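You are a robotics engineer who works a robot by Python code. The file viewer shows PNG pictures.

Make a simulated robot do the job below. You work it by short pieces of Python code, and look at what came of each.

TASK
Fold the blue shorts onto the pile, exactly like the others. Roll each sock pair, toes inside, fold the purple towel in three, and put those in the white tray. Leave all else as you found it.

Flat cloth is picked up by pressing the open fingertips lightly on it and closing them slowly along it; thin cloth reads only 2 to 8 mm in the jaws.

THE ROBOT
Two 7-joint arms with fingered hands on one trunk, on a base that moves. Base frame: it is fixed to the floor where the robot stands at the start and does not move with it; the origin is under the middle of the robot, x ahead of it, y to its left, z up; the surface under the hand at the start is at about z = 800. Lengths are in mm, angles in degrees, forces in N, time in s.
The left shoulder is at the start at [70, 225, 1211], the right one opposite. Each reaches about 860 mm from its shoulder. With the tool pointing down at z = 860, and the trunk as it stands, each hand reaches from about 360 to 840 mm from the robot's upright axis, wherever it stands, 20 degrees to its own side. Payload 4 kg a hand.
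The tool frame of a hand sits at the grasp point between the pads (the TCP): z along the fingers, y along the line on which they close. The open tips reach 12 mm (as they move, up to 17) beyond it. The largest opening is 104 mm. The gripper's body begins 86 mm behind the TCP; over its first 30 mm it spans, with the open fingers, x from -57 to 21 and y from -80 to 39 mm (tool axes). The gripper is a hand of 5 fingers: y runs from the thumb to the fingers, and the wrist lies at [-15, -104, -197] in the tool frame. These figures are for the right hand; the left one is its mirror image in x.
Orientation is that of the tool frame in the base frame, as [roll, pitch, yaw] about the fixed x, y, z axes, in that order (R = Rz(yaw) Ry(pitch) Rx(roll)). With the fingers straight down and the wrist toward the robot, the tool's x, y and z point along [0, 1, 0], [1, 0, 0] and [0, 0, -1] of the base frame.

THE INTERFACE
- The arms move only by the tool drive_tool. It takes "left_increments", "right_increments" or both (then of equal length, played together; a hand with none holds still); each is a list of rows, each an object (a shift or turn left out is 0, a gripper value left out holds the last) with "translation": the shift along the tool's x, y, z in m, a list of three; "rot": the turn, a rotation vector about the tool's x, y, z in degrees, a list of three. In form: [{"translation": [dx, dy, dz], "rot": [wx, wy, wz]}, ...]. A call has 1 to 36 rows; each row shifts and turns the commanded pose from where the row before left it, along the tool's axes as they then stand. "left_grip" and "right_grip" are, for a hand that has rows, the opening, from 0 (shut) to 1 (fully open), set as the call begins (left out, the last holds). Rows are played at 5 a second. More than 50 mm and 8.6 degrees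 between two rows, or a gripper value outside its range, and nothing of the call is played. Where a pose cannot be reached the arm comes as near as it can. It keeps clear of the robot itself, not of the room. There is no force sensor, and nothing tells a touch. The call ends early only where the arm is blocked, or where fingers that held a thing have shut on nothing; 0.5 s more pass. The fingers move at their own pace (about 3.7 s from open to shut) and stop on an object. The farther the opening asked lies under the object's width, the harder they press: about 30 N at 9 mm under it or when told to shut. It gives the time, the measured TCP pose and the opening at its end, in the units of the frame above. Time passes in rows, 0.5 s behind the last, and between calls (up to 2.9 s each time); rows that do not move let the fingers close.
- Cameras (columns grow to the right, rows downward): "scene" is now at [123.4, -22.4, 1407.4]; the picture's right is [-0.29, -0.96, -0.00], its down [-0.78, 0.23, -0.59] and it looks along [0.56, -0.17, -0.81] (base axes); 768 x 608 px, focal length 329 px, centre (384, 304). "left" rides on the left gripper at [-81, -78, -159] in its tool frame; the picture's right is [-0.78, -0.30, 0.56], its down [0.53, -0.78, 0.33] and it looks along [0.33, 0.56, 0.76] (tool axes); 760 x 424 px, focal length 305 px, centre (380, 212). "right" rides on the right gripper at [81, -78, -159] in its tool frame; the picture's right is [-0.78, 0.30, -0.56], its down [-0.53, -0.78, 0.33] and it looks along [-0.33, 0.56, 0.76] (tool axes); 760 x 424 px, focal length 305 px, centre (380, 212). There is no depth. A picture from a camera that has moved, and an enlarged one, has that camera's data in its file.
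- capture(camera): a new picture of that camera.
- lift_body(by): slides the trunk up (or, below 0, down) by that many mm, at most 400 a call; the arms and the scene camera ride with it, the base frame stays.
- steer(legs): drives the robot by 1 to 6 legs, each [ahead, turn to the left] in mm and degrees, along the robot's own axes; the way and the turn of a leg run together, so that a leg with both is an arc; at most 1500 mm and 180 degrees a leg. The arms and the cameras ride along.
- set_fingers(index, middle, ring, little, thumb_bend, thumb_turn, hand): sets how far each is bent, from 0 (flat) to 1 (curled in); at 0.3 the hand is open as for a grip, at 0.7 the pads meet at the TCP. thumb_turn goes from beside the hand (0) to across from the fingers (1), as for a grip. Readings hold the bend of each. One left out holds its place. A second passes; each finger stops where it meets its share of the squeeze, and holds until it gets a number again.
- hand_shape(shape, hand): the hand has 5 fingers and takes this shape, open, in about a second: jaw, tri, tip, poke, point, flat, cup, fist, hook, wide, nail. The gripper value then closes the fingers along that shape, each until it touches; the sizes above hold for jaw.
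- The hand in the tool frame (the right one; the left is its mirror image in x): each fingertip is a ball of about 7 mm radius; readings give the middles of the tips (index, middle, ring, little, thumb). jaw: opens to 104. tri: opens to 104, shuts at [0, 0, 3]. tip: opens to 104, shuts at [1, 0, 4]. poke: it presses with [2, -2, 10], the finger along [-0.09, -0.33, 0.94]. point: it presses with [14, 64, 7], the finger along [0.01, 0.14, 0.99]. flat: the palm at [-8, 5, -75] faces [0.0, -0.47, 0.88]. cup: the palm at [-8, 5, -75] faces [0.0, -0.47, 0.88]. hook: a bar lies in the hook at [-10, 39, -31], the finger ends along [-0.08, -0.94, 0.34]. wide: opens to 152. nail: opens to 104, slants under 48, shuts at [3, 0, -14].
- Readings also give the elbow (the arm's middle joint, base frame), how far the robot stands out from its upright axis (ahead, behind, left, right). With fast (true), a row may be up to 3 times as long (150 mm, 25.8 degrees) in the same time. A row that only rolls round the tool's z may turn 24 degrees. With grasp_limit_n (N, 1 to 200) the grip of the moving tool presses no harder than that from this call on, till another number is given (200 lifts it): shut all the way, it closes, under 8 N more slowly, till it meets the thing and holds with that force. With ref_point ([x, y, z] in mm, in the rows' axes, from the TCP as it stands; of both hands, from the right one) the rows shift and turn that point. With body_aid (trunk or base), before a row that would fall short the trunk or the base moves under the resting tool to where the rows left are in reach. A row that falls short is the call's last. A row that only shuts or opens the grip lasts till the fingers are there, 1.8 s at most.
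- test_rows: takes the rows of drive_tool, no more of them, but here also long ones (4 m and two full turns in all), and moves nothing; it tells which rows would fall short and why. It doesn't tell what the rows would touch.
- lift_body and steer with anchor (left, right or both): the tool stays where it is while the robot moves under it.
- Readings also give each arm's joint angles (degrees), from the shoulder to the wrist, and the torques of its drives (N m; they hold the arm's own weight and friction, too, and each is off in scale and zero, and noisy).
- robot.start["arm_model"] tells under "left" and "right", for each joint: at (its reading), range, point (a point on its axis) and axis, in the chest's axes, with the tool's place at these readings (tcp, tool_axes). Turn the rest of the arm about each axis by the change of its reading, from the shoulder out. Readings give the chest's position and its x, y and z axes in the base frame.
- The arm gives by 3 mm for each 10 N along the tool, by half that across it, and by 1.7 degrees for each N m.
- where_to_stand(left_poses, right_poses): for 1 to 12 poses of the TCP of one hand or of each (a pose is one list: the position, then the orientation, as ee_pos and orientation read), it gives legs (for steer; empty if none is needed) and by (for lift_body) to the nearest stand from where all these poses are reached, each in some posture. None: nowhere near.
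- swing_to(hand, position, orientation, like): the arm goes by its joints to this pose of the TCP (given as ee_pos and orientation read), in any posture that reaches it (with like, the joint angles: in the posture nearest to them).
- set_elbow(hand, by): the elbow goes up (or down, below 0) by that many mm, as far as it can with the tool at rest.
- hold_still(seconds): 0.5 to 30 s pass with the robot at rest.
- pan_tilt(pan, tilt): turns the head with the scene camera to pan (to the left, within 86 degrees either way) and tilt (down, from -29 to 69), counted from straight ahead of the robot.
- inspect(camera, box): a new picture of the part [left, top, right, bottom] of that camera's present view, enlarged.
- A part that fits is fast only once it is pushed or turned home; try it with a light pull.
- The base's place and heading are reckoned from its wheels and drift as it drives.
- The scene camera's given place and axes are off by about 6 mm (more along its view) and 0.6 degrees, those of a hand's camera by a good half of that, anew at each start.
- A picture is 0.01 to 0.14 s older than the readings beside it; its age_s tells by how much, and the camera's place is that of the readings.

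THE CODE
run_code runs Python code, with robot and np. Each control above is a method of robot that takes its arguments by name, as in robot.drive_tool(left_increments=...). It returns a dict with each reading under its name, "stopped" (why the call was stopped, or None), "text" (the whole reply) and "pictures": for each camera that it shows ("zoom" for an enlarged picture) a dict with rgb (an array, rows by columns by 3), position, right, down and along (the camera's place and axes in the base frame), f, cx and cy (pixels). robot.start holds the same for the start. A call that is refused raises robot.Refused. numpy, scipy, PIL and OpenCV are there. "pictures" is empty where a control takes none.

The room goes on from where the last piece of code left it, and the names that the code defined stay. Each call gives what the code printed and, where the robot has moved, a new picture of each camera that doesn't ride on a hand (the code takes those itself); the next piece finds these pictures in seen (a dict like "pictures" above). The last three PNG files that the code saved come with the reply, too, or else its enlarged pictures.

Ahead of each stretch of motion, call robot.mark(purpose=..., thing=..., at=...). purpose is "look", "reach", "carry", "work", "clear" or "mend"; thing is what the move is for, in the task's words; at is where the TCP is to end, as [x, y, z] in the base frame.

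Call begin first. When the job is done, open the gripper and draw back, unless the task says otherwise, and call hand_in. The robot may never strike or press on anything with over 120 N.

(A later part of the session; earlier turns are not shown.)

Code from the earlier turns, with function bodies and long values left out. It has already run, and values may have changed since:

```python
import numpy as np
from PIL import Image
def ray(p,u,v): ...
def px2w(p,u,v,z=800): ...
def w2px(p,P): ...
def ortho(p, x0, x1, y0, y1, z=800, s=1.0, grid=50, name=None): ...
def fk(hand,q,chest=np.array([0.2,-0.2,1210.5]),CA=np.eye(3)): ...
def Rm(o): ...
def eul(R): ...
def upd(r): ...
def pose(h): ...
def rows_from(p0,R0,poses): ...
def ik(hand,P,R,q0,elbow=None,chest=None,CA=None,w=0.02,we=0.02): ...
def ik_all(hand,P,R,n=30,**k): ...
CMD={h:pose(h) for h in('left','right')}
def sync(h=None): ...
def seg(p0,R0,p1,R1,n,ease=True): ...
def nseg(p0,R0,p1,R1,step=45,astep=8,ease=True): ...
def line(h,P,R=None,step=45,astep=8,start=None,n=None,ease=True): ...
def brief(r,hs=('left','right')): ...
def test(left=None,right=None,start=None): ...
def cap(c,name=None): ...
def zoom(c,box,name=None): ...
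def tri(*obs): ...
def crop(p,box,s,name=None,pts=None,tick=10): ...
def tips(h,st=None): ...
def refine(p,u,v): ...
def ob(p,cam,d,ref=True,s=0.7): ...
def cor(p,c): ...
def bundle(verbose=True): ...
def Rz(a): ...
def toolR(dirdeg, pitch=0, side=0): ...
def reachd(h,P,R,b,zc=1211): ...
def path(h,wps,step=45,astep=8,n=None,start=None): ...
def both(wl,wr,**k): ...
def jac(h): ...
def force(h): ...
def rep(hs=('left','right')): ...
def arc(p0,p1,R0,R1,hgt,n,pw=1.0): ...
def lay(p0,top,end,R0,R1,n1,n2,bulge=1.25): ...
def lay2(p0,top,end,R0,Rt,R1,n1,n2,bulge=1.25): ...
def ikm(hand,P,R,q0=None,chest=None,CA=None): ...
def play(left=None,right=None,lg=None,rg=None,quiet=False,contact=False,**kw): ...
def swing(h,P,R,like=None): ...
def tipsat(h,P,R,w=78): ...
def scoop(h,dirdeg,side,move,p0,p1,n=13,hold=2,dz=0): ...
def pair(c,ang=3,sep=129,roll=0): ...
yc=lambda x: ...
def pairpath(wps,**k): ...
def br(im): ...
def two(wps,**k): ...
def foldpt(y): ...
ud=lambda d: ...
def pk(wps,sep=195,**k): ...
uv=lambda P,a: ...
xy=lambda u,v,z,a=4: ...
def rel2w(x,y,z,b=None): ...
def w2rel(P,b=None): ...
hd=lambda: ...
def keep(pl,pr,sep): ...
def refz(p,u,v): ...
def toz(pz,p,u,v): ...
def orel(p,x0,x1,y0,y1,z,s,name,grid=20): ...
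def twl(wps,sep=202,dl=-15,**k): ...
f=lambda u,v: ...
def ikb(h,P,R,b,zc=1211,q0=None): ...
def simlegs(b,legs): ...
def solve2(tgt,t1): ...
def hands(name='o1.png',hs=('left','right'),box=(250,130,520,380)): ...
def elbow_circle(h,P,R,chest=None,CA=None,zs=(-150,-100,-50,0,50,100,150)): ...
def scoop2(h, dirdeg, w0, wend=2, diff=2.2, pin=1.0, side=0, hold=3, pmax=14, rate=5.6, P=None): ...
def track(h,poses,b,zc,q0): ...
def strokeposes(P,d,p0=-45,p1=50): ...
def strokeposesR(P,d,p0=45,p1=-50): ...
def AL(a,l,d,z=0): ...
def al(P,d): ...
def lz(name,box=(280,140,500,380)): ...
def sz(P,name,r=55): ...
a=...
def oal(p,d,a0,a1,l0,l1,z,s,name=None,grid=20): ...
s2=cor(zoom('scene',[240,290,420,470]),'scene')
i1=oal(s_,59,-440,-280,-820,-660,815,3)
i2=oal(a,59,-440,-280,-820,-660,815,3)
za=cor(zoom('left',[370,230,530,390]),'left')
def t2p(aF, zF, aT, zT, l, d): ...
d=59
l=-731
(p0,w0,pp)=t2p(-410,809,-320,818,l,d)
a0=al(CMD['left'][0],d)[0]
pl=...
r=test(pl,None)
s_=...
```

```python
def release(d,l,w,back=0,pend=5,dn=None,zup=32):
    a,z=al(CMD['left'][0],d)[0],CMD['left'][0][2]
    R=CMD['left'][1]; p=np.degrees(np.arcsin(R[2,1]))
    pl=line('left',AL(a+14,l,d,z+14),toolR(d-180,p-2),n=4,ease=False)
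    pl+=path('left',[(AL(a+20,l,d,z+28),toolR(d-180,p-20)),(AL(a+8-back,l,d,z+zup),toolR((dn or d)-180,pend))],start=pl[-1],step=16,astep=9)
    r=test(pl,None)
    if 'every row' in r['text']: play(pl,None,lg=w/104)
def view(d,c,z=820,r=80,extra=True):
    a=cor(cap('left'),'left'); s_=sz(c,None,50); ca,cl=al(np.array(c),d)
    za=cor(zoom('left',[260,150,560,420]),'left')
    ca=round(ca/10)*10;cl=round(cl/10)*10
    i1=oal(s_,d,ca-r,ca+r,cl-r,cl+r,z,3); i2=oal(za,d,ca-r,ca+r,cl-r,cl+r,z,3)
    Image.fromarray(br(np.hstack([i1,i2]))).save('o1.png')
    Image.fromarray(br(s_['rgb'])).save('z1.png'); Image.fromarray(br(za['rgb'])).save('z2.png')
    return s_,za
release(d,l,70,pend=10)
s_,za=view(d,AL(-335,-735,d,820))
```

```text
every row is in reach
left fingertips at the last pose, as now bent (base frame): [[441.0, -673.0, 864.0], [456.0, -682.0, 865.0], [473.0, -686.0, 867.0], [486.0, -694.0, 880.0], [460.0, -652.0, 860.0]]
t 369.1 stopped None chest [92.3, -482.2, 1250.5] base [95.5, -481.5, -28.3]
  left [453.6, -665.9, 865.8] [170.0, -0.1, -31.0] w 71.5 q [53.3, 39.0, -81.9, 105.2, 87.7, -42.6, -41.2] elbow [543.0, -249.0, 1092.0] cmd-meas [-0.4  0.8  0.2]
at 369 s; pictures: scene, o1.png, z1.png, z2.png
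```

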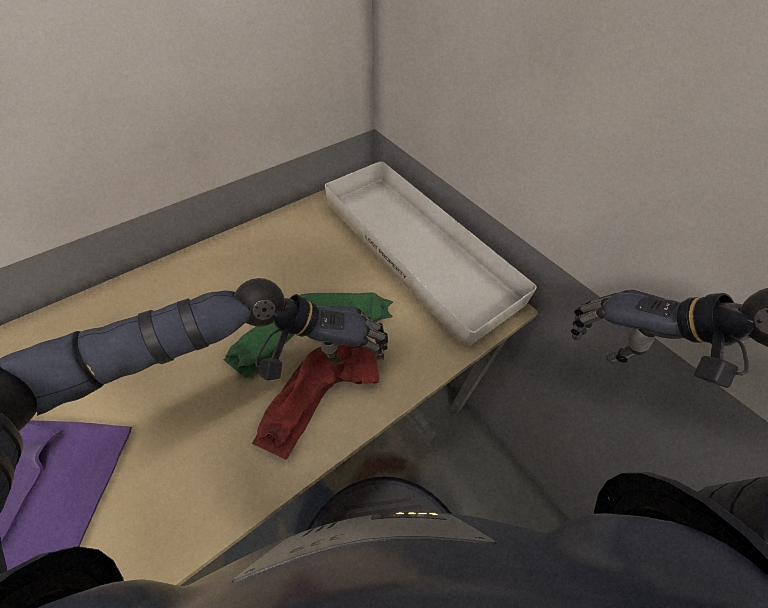

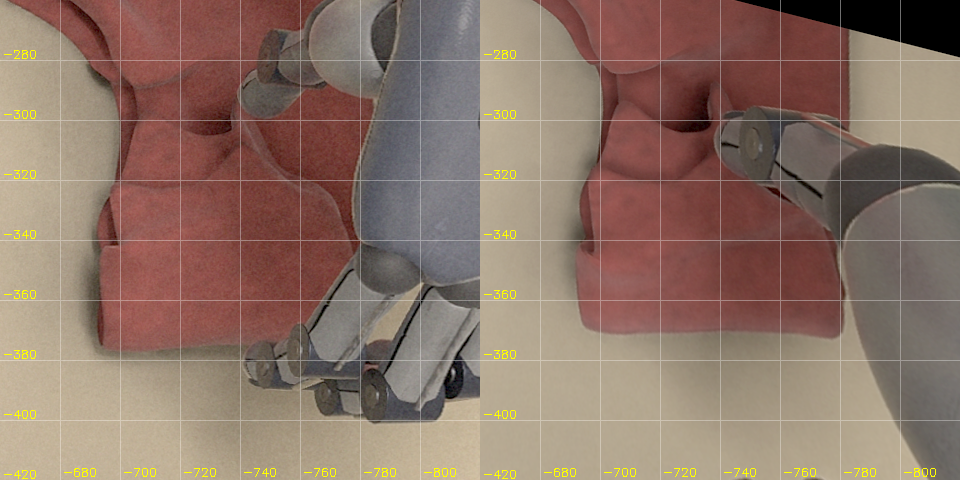

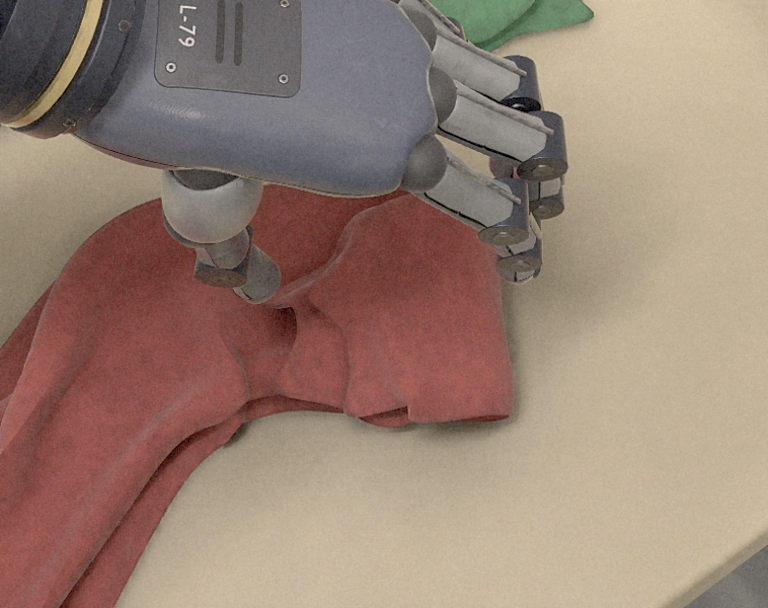

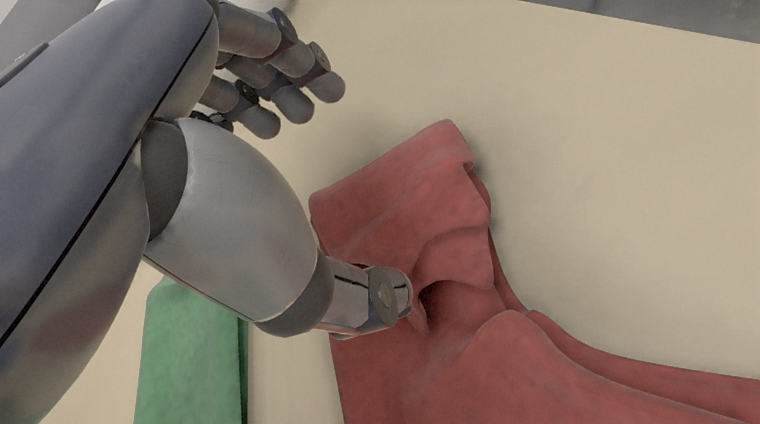

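```python
robot.mark(purpose='mend',thing='first turn of the red sock roll',at=[412,-735,828])
l=-728
(p0,w0,pp)=t2p(-348,824,-286,817.5,l,d); print(w0,pp,p0[0])
pl=line('left',p0[0]+[0,0,18],p0[1],n=4); pl+=line('left',*p0,n=3,start=pl[-1])
play(pl,None,lg=w0/104,contact=True,quiet=True); rep(('left',))
lz('o1.png',(240,100,560,420))
n=int(np.ceil((w0-3)/5.6)); sl=[]
for i in range(1,n+1):
    w=max(3,w0-5.6*i); zF=824-2*i/n; aF=-348+4*i/n
    aT=aF+np.sqrt((w+14.6)**2-(zF-818)**2); sl.append(t2p(aF,zF,aT,818,l,d)[0])
play(sl+[sl[-1]]*3,None,lg=0,contact=True,quiet=True); rep(('left',))
lz('o2.png',(240,100,560,420)); s_=sz(CMD['left'][0],'z1.png',45)
```

```text
47.73979467402824 5.98495231511541 [ 460.9 -646.3  824.4]
left z [460.6, -646.8, 824.7] d [-0.3 -0.5  0.3] F [-1.3  2.4  6.4] w 47.5 tips [[-6.0, 29.6, 3.7], [10.4, 31.2, 2.2], [0.0, -31.8, 2.8]]
left z [451.8, -661.8, 823.8] d [ 0.1 -0.1  0.2] F [-0.6  0.   4.4] w 0.0 tips [[-6.8, 6.6, 4.7], [11.0, 4.6, 4.2], [-0.1, -11.2, 2.5]]
at 373 s; pictures: scene, o1.png, o2.png, z1.png
```

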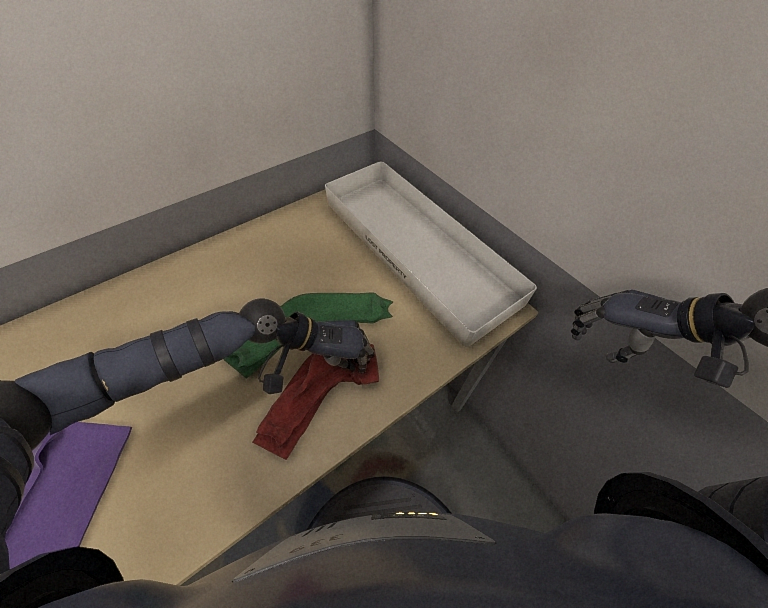

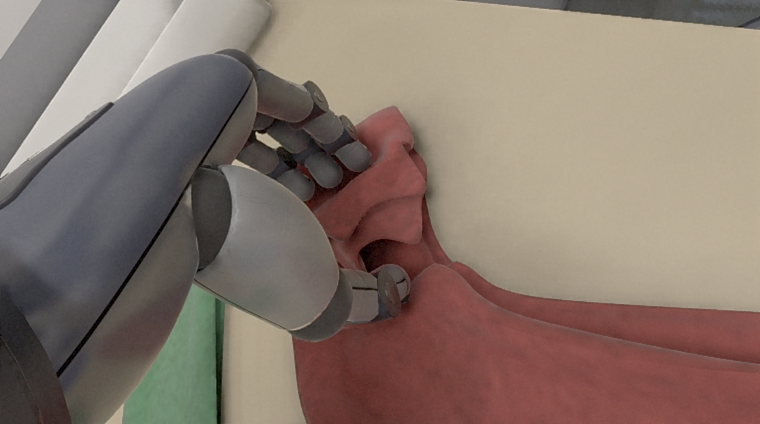

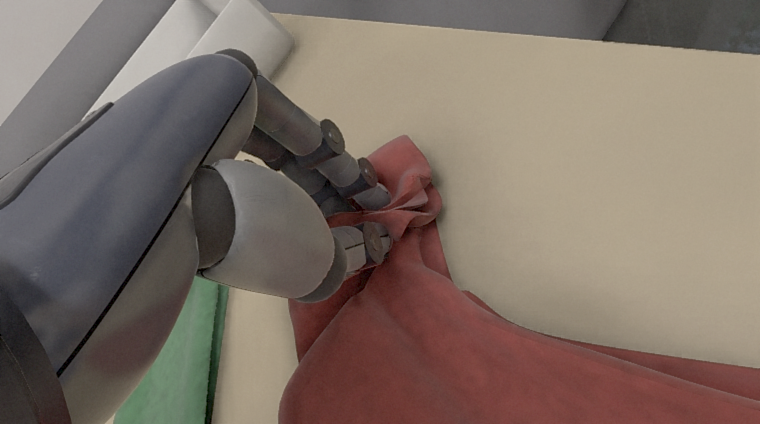

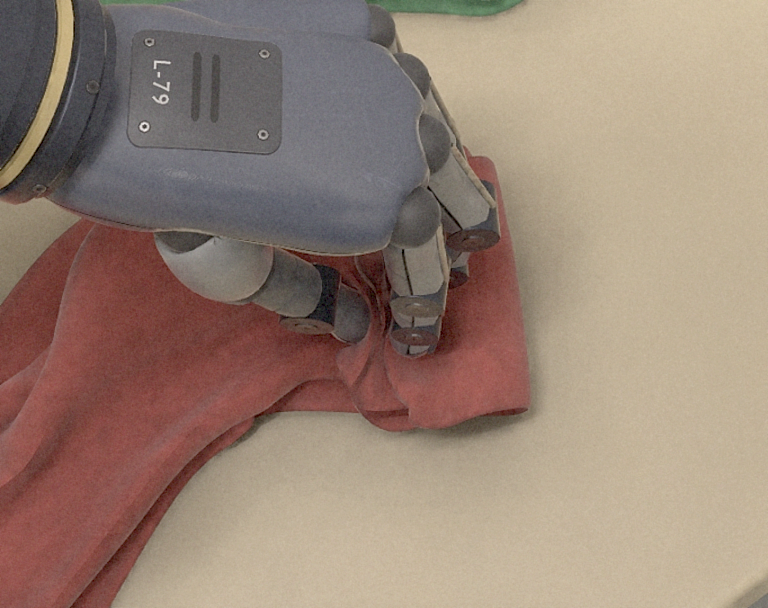

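```python
a0=al(CMD['left'][0],d)[0]; print(a0)
pl=path('left',[(AL(a0-6,l,d,838),toolR(d-180,15)),(AL(a0-25,l,d,843),toolR(d-180,18))],step=10)
play(pl,None); rep(('left',))
lz('o2.png',(240,100,560,420)); s_=sz(CMD['left'][0]+[0,30,-20],'z1.png',65)
```

```text
-334.58937679483967
t 374.6 stopped None chest [92.4, -481.7, 1250.7] base [95.5, -481.5, -28.3]
  left [438.3, -683.2, 843.0] [162.0, 0.1, -31.0] w 0.0 q [46.8, 37.1, -79.8, 100.2, 96.2, -36.7, -54.5] elbow [526.0, -250.0, 1065.0] cmd-meas [0.5 0.  0. ]
left z [438.3, -683.2, 843.0] d [-0.5 -0.   0. ] F [-0.1  1.   5.2] w 0.0 tips [[-6.8, 6.6, 4.7], [11.5, 3.9, 4.0], [-0.1, -11.2, 2.5]]
at 375 s; pictures: scene, o2.png, z1.png
```

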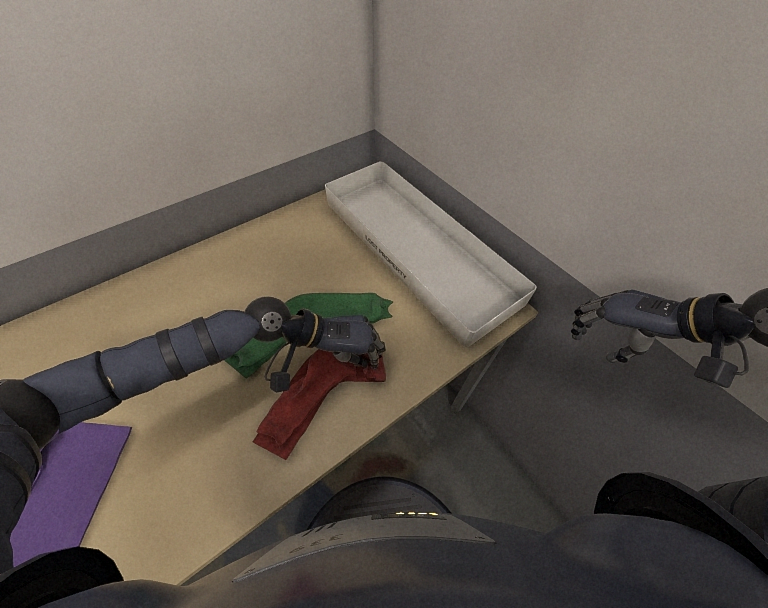

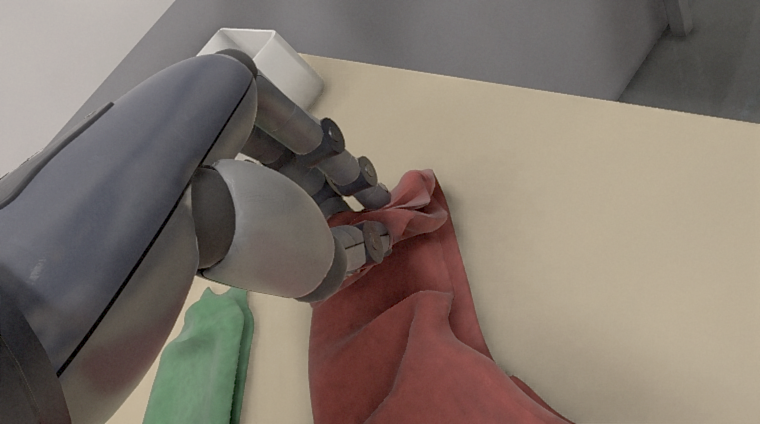

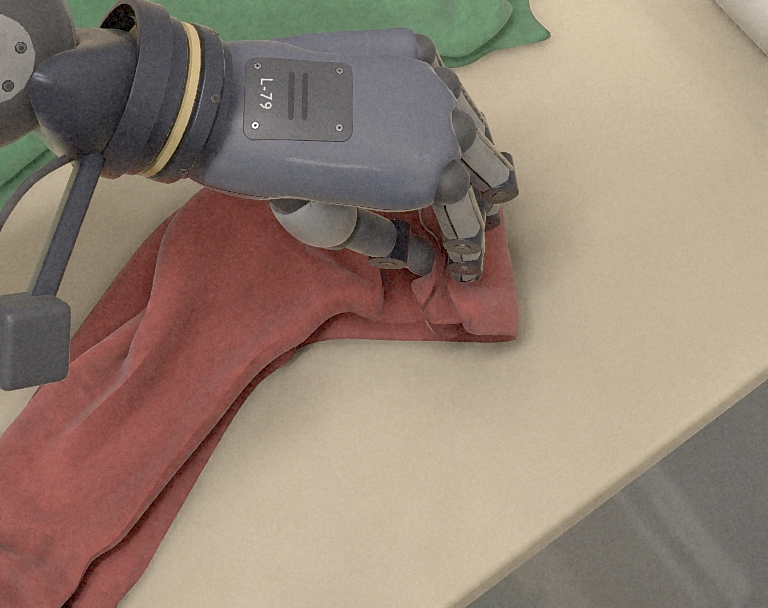

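```python
pl=path('left',[(AL(-392,l,d,842),toolR(d-180,25)),(AL(-412,l,d,836),toolR(d-180,35)),(AL(-404,l,d,830),toolR(d-180,45))],step=10)
play(pl,None); rep(('left',))
lz('o2.png',(240,100,560,420)); s_=sz(CMD['left'][0]+[0,20,-15],'z1.png',55)
```

```text
t 376.9 stopped None chest [92.4, -481.8, 1250.7] base [95.5, -481.5, -28.3]
  left [415.5, -721.7, 830.4] [135.0, 0.0, -30.9] w 0.0 q [24.2, 26.5, -57.1, 83.0, 126.1, -47.1, -99.7] elbow [441.0, -263.0, 979.0] cmd-meas [ 0.4  0.5 -0.4]
left z [415.5, -721.7, 830.4] d [-0.4 -0.5  0.4] F [ 3.4 -5.4  1.5] w 0.0 tips [[-8.2, 7.6, 4.7], [12.9, 4.7, 4.6], [0.2, -10.3, 3.0]]
at 377 s; pictures: scene, o2.png, z1.png
```

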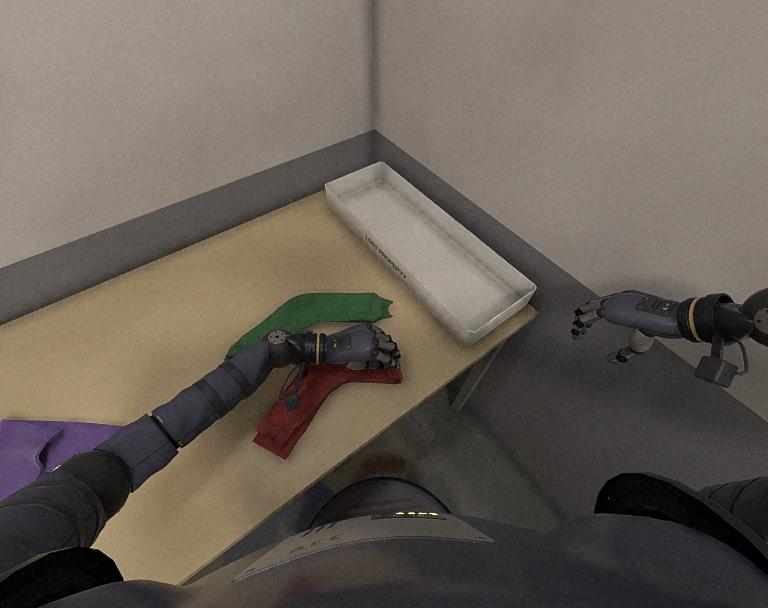

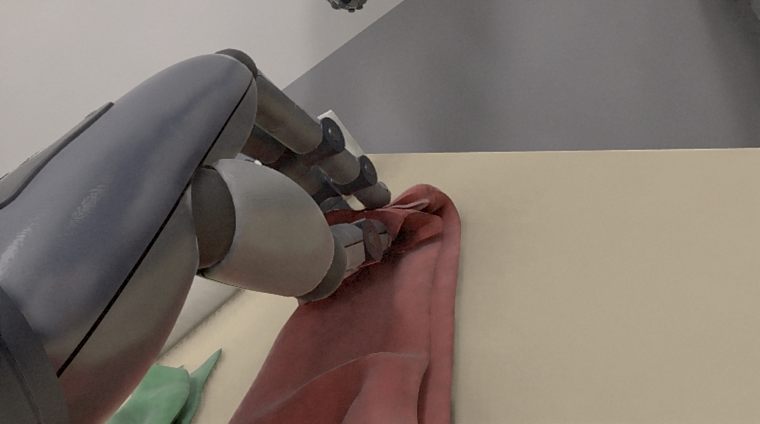

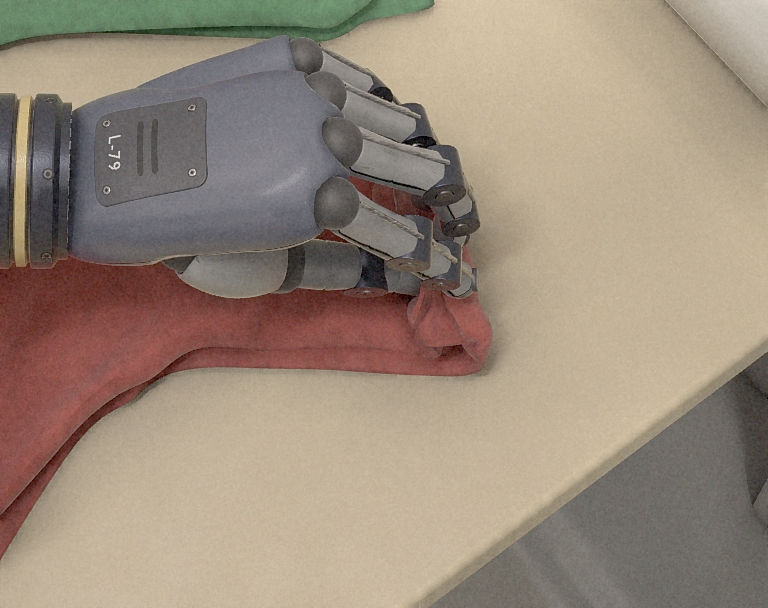

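```python
def release(d,l,w,back=0,pend=5,dn=None,zup=32,fw=10):
    a,z=al(CMD['left'][0],d)[0],CMD['left'][0][2]
    R=CMD['left'][1]; p=np.degrees(np.arcsin(R[2,1]))
    pl=line('left',AL(a+fw*.7,l,d,z+13),toolR(d-180,p-5),n=4,ease=False)
    pl+=path('left',[(AL(a+fw*1.2,l,d,z+26),toolR(d-180,p-22)),(AL(a+fw*.6-back,l,d,z+zup),toolR((dn or d)-180,pend))],start=pl[-1],step=16,astep=9)
    r=test(pl,None)
    if 'every row' in r['text']: play(pl,None,lg=w/104)
release(d,l,46,pend=0,zup=28,fw=6)
s_,za=view(d,AL(-385,-735,d,820))
```

```text
every row is in reach
left fingertips at the last pose, as now bent (base frame): [[407.0, -720.0, 853.0], [425.0, -729.0, 853.0], [442.0, -733.0, 858.0], [453.0, -742.0, 870.0], [423.0, -710.0, 855.0]]
t 379.5 stopped None chest [92.5, -481.5, 1250.7] base [95.5, -481.5, -28.3]
  left [418.0, -718.5, 858.1] [180.0, -0.1, -31.1] w 43.5 q [61.2, 24.7, -90.5, 101.3, 73.4, -47.6, -19.7] elbow [555.0, -338.0, 1102.0] cmd-meas [-0.2  0.3 -0.1]
at 380 s; pictures: scene, o1.png, z1.png, z2.png
```

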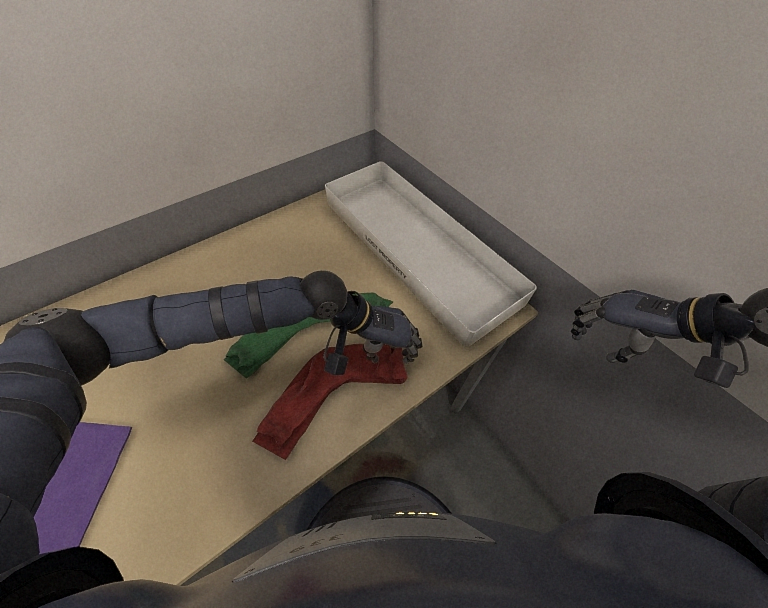

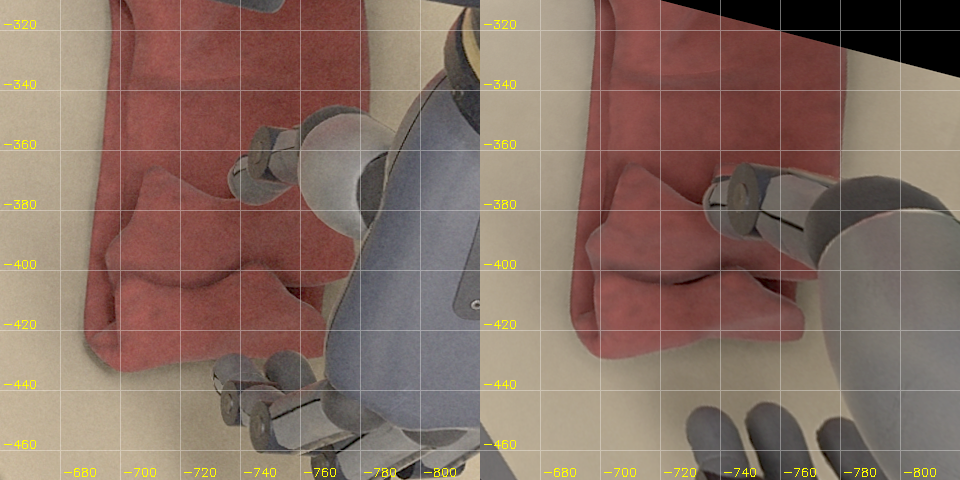

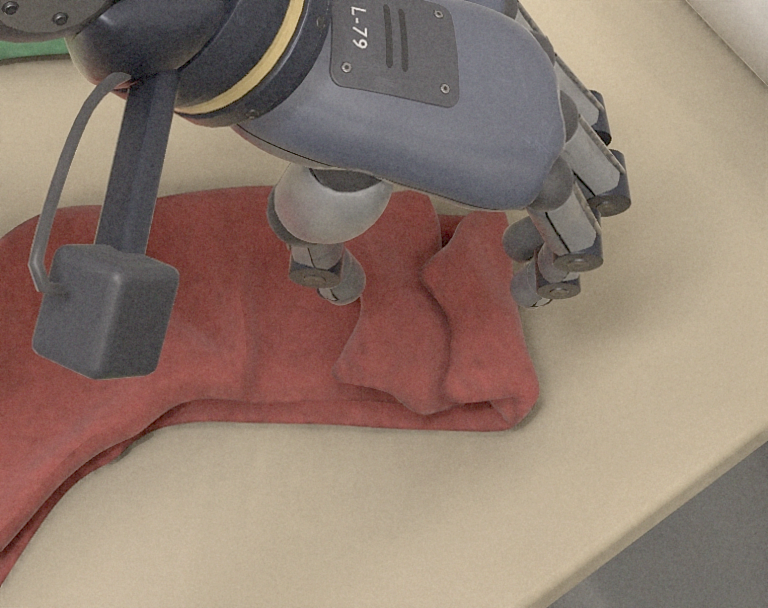

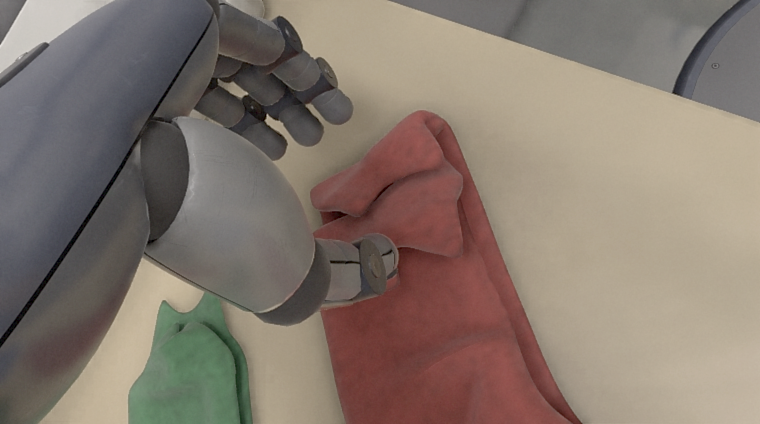

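```python
robot.mark(purpose='work',thing='roll the red sock pair',at=[445,-670,835])
def grip(d,l,aF,aT,zT,wend=5,zT2=None,aT2=None,zF=808.3,zF2=None,lg=0,app=25,look=False):
    (p0,w0,pp)=t2p(aF,zF,aT,zT,l,d); print('w0',round(w0),'p',round(pp))
    pl=path('left',[(p0[0]+[0,0,app],p0[1]),p0],step=14)
    zT2=zT if zT2 is None else zT2; aT2=aT if aT2 is None else aT2; zF2=zF if zF2 is None else zF2
    n=int(np.ceil((w0-wend)/5.6)); sl=[]
    for i in range(1,n+1):
        t=i/n; w=max(wend,w0-5.6*i); zt=zT+(zT2-zT)*t; at=aT+(aT2-aT)*t; zf=zF+(zF2-zF)*t
        sl.append(t2p(at-np.sqrt(max(1,(w+14.6)**2-(zt-zf)**2)),zf,at,zt,l,d)[0])
    r=test(pl+sl,None)
    if 'every row' not in r['text']: return False
    play(pl,None,lg=min(1,w0/104),contact=True,quiet=True); rep(('left',))
    if look: lz('o1.png',(240,100,560,420))
    play(sl+[sl[-1]]*2,None,lg=lg/104,contact=True,quiet=True); rep(('left',))
    return True
l=-725
if grip(d,l,-441,-394,817.5,look=True):
    lz('o2.png',(240,100,560,420)); s_=sz(CMD['left'][0]+[0,20,-15],'z1.png',55); print(al(CMD['left'][0],d),eul(CMD['left'][1]))
```

```text
w0 33 p -11
every row is in reach
left fingertips at the last pose, as now bent (base frame): [[395.0, -738.0, 799.0], [410.0, -747.0, 799.0], [422.0, -757.0, 802.0], [432.0, -772.0, 811.0], [428.0, -696.0, 828.0]]
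left z [406.0, -732.7, 816.5] d [-0.1 -0.8 -0. ] F [-0.5 10.4 11. ] w 32.2 tips [[-6.6, 23.5, 3.8], [11.4, 24.5, 3.3], [-0.3, -23.7, 3.5]]
left z [412.7, -720.4, 816.7] d [-0.5 -0.4  0.5] F [0.9 8.4 8.3] w 0.0 tips [[-5.7, 4.2, 5.2], [11.2, 3.6, 5.5], [0.4, -11.4, 4.1]]
[-404.4 -725. ] [-152.    0.  -31.]
at 383 s; pictures: scene, o1.png, o2.png, z1.png
```

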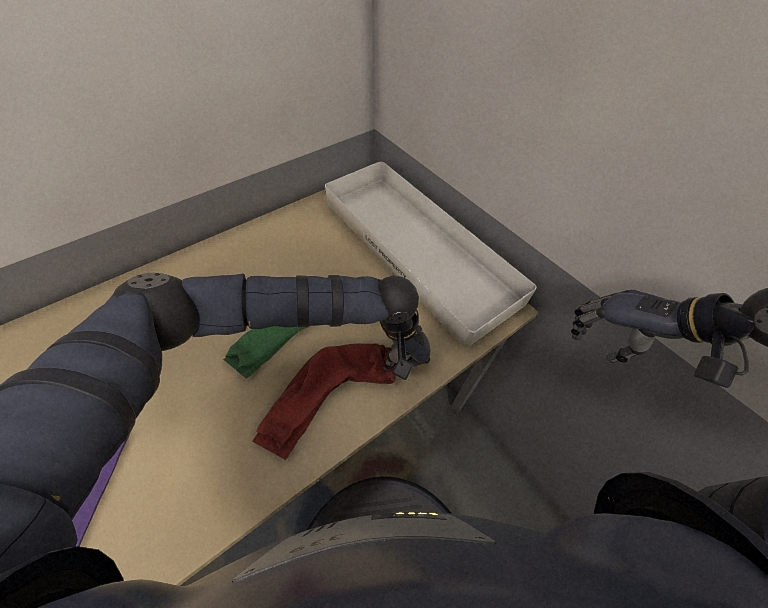

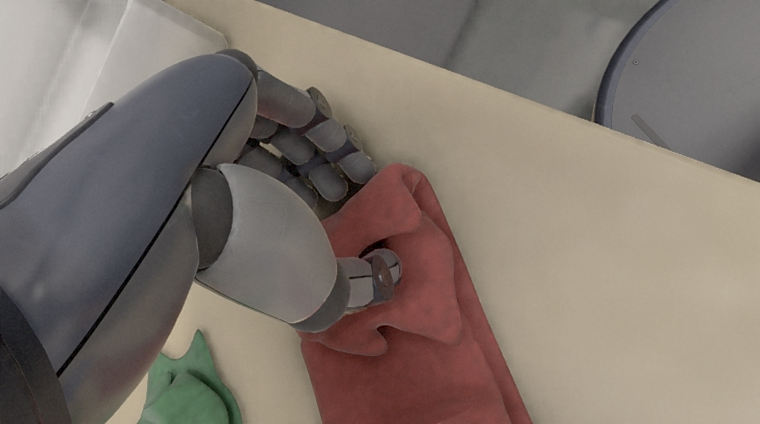

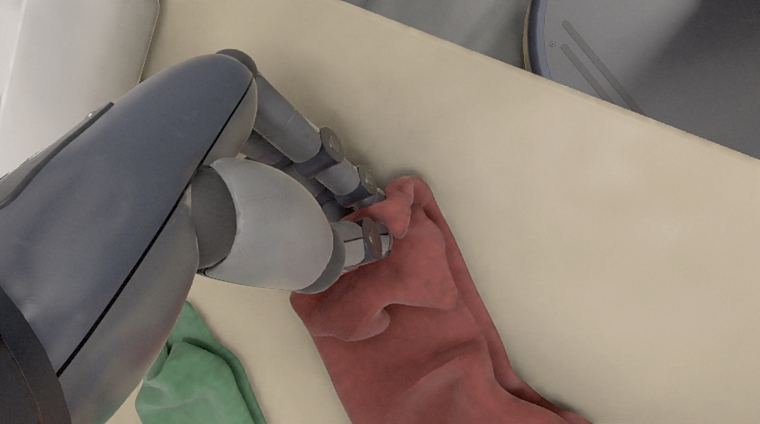

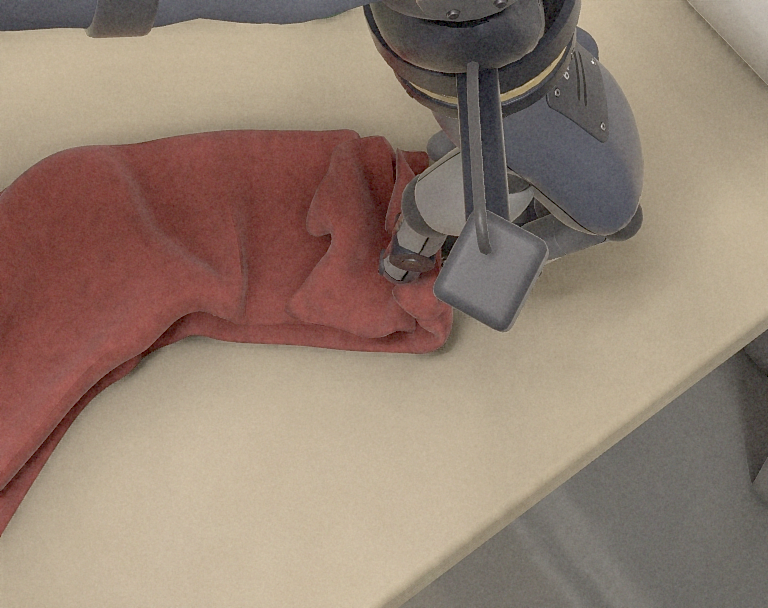

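```python
def flip(d,l,travel,h,zend,d2=None,l2=None,p1=52,end=None):
    P0_,R0_=CMD['left']; p0=np.degrees(np.arcsin(R0_[2,1])); d2=d if d2 is None else d2
    E=AL(al(P0_,d)[0]+travel,l,d,zend) if end is None else np.array(end,float)
    W=[]
    for s,hz,pf in((0.08,0.55,0.25),(0.35,1,0.6),(0.72,1,0.88),(1,None,1)):
        Q=P0_+(E-P0_)*s; Q[2]=zend if hz is None else P0_[2]+(h-P0_[2])*hz
        W.append((Q,toolR(d+(d2-d)*s-180,p0+(p1-p0)*pf)))
    pl=path('left',W,step=14,astep=8.4)
    r=test(pl,None)
    if 'every row' not in r['text']: return False
    play(pl,None); return True
if flip(d,l,62,850,832):
    lz('o2.png',(240,100,560,420)); s_=sz(CMD['left'][0]+[0,10,-15],'z1.png',50)
```

```text
every row is in reach
left fingertips at the last pose, as now bent (base frame): [[436.0, -669.0, 832.0], [451.0, -678.0, 832.0], [468.0, -681.0, 832.0], [486.0, -681.0, 840.0], [447.0, -664.0, 821.0]]
t 386.5 stopped None chest [92.3, -481.7, 1250.5] base [95.5, -481.5, -28.3]
  left [444.7, -666.3, 832.4] [127.9, -0.1, -30.9] w 0.0 q [21.6, 32.1, -53.9, 79.3, 140.1, -57.3, -112.2] elbow [440.0, -229.0, 987.0] cmd-meas [ 0.4 -0.6 -0.4]
at 387 s; pictures: scene, o2.png, z1.png
```

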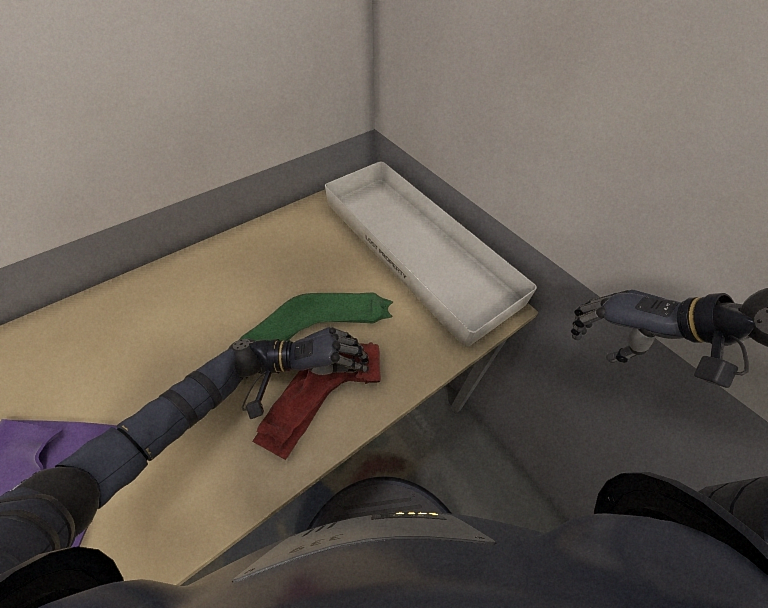

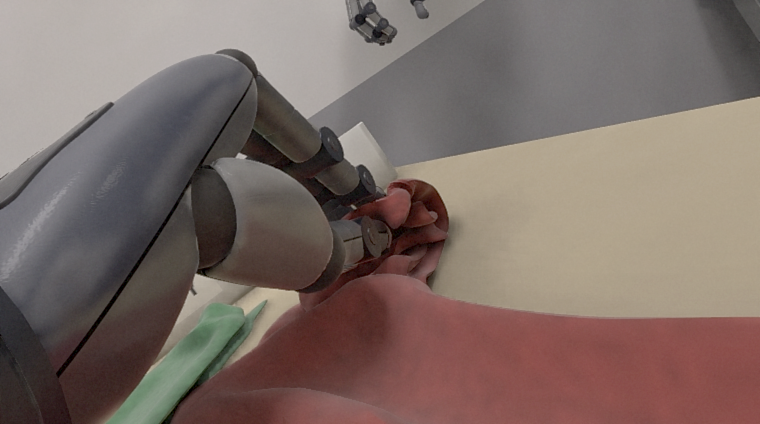

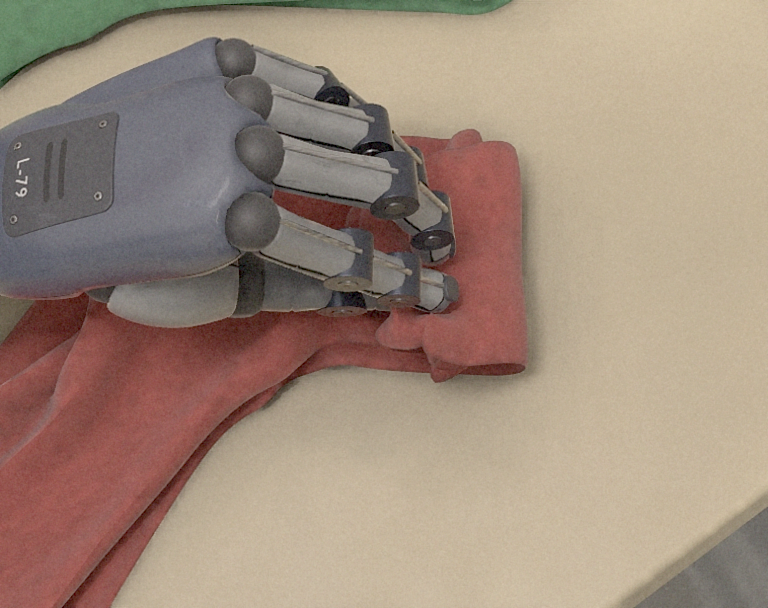

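```python
release(d,l,56,pend=0,zup=32,fw=6)
s_,za=view(d,AL(-335,-735,d,822))
```

```text
every row is in reach
left fingertips at the last pose, as now bent (base frame): [[439.0, -665.0, 859.0], [454.0, -673.0, 859.0], [470.0, -678.0, 864.0], [483.0, -687.0, 876.0], [452.0, -655.0, 860.0]]
t 389.4 stopped None chest [92.4, -481.4, 1251.0] base [95.5, -481.5, -28.3]
  left [446.8, -663.9, 863.9] [179.9, -0.2, -30.8] w 56.0 q [61.4, 35.2, -90.1, 107.1, 77.8, -46.7, -25.7] elbow [560.0, -279.0, 1117.0] cmd-meas [0.2 0.1 0.1]
at 389 s; pictures: scene, o1.png, z1.png, z2.png
```

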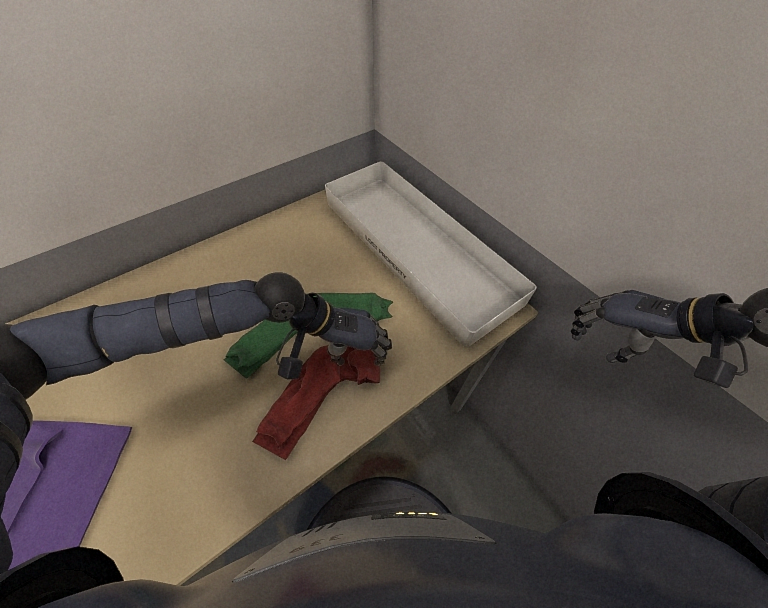

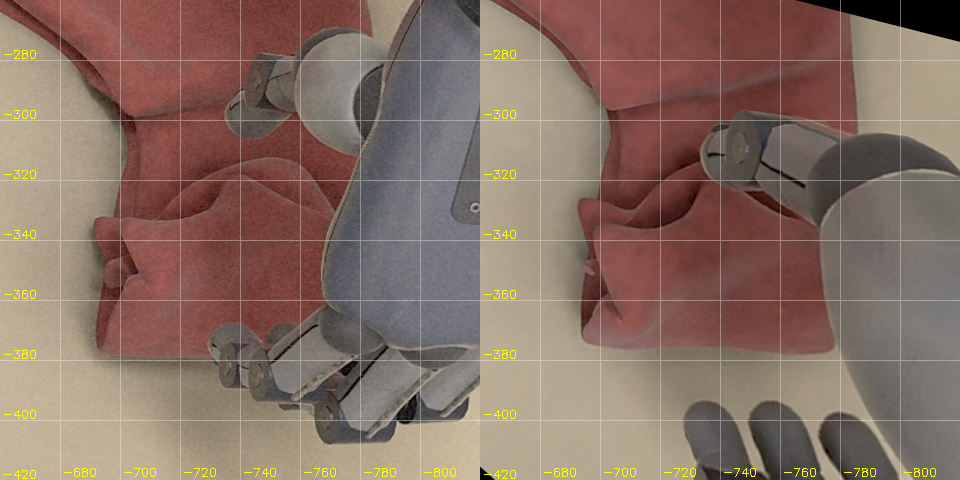

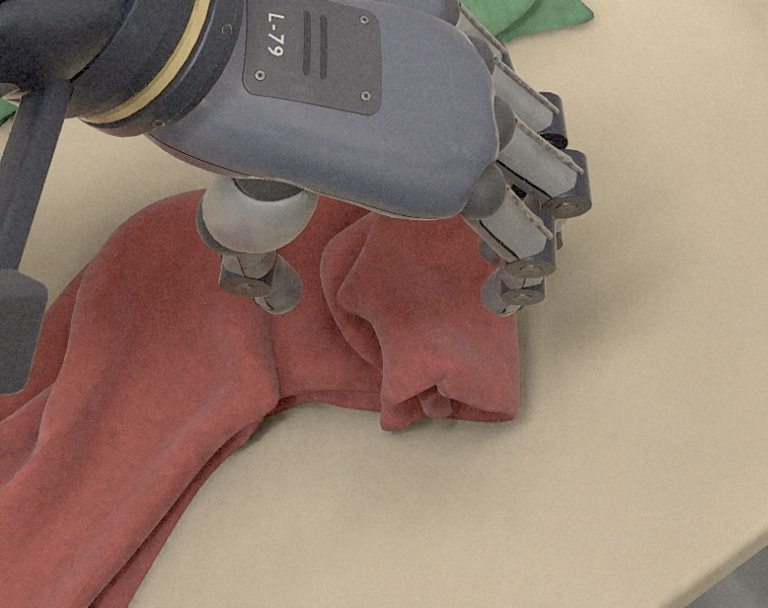

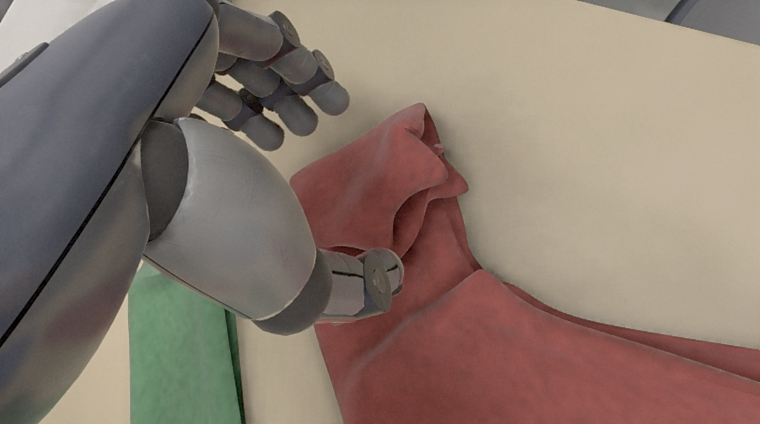

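```python
l=-727
if grip(d,l,-389,-347,820,wend=7,zT2=821,look=True):
    lz('o2.png',(240,100,560,420)); s_=sz(CMD['left'][0]+[0,20,-15],'z1.png',55); print(al(CMD['left'][0],d),eul(CMD['left'][1]))
```

```text
w0 29 p -16
every row is in reach
left fingertips at the last pose, as now bent (base frame): [[420.0, -701.0, 794.0], [435.0, -709.0, 794.0], [447.0, -720.0, 795.0], [456.0, -736.0, 806.0], [454.0, -655.0, 836.0]]
left z [433.2, -691.3, 817.9] d [ 0.1 -0.6  0.2] F [-2.   6.7  8. ] w 31.0 tips [[-5.7, 21.0, 3.9], [11.1, 21.4, 3.4], [0.3, -21.9, 2.1]]
left z [438.1, -682.1, 818.1] d [-0.7 -0.9  0.5] F [-0.9  6.4  8.9] w 11.0 tips [[-5.3, 10.9, 2.9], [11.3, 11.2, 3.1], [-0.7, -6.9, 0.8]]
[-357.9 -727. ] [-144.    0.  -31.]
at 393 s; pictures: scene, o1.png, o2.png, z1.png
```

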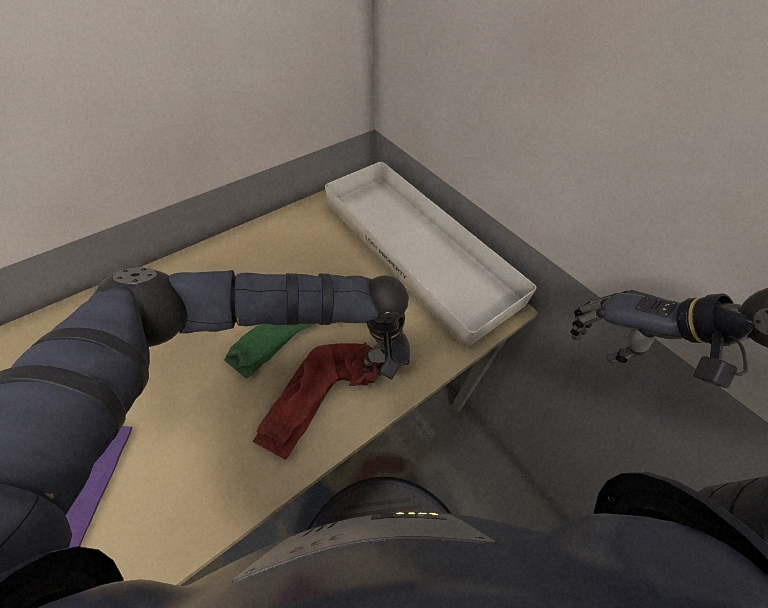

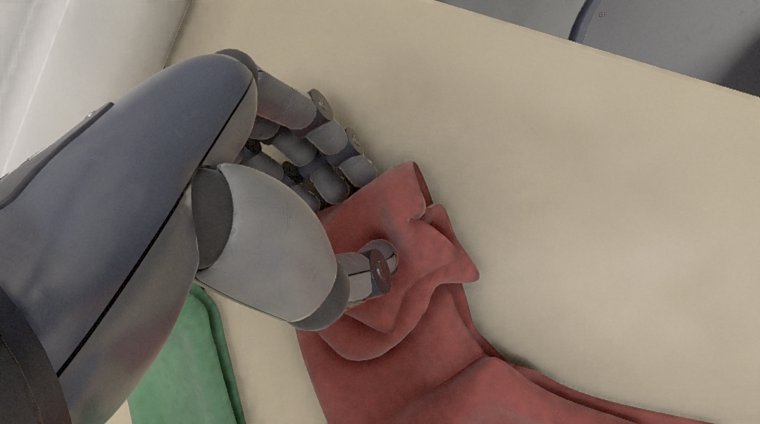

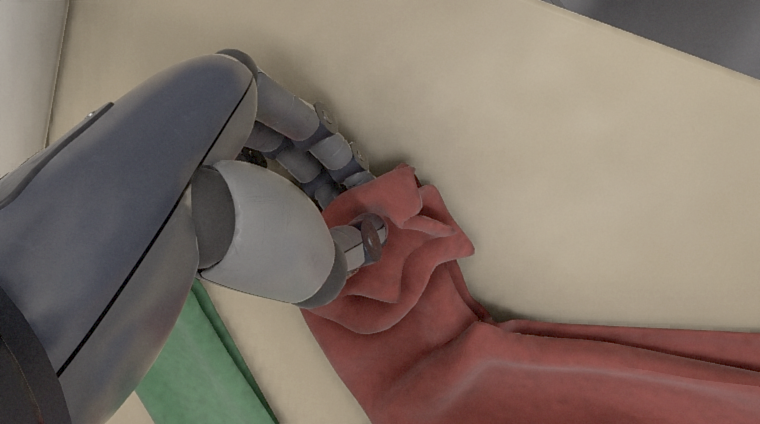

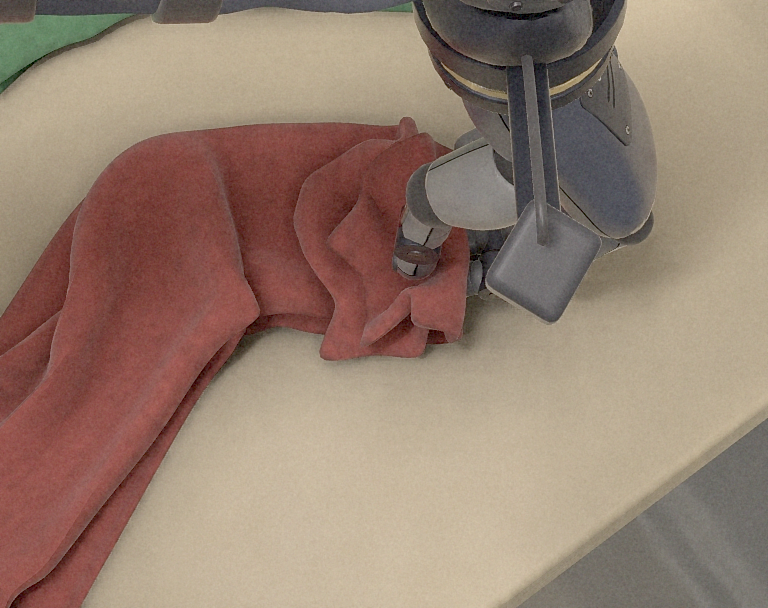

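```python
def flipW(E,d,d2,h,p1=52):
    P0_,R0_=CMD['left']; p0=np.degrees(np.arcsin(R0_[2,1])); E=np.array(E,float); W=[]
    for s,hz,pf in((0.06,0.55,0.25),(0.3,1,0.55),(0.68,1,0.85),(1,None,1)):
        Q=P0_+(E-P0_)*s; Q[2]=E[2] if hz is None else P0_[2]+(h-P0_[2])*hz
        W.append((Q,toolR(d+(d2-d)*s-180,p0+(p1-p0)*pf)))
    return path('left',W,step=14,astep=8.4)
E=AL(-276,-705,59,842)
pl=flipW(E,59,86,862,50); k=int(len(pl)*0.45)
r=test(pl,None)
if 'every row' in r['text']:
    play(pl[:k],None); rep(('left',))
    lz('o2.png',(240,100,560,420)); s_=sz(CMD['left'][0]+[0,10,-30],'z1.png',55)
```

```text
every row is in reach
left fingertips at the last pose, as now bent (base frame): [[456.0, -609.0, 848.0], [472.0, -610.0, 848.0], [489.0, -607.0, 848.0], [505.0, -600.0, 857.0], [461.0, -596.0, 836.0]]
t 394.8 stopped None chest [92.4, -482.2, 1250.7] base [95.5, -481.5, -28.3]
  left [443.4, -666.3, 853.1] [-179.5, -0.4, -25.8] w 8.2 q [60.8, 34.9, -91.8, 108.1, 70.5, -44.8, -16.3] elbow [558.0, -280.0, 1112.0] cmd-meas [-0.2  0.5 -0.4]
left z [443.4, -666.3, 853.1] d [ 0.2 -0.5  0.4] F [-2.1  6.6  9. ] w 8.2 tips [[-6.4, 10.8, 3.8], [11.4, 10.9, 4.8], [-0.7, -6.9, 0.8]]
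at 395 s; pictures: scene, o2.png, z1.png
```

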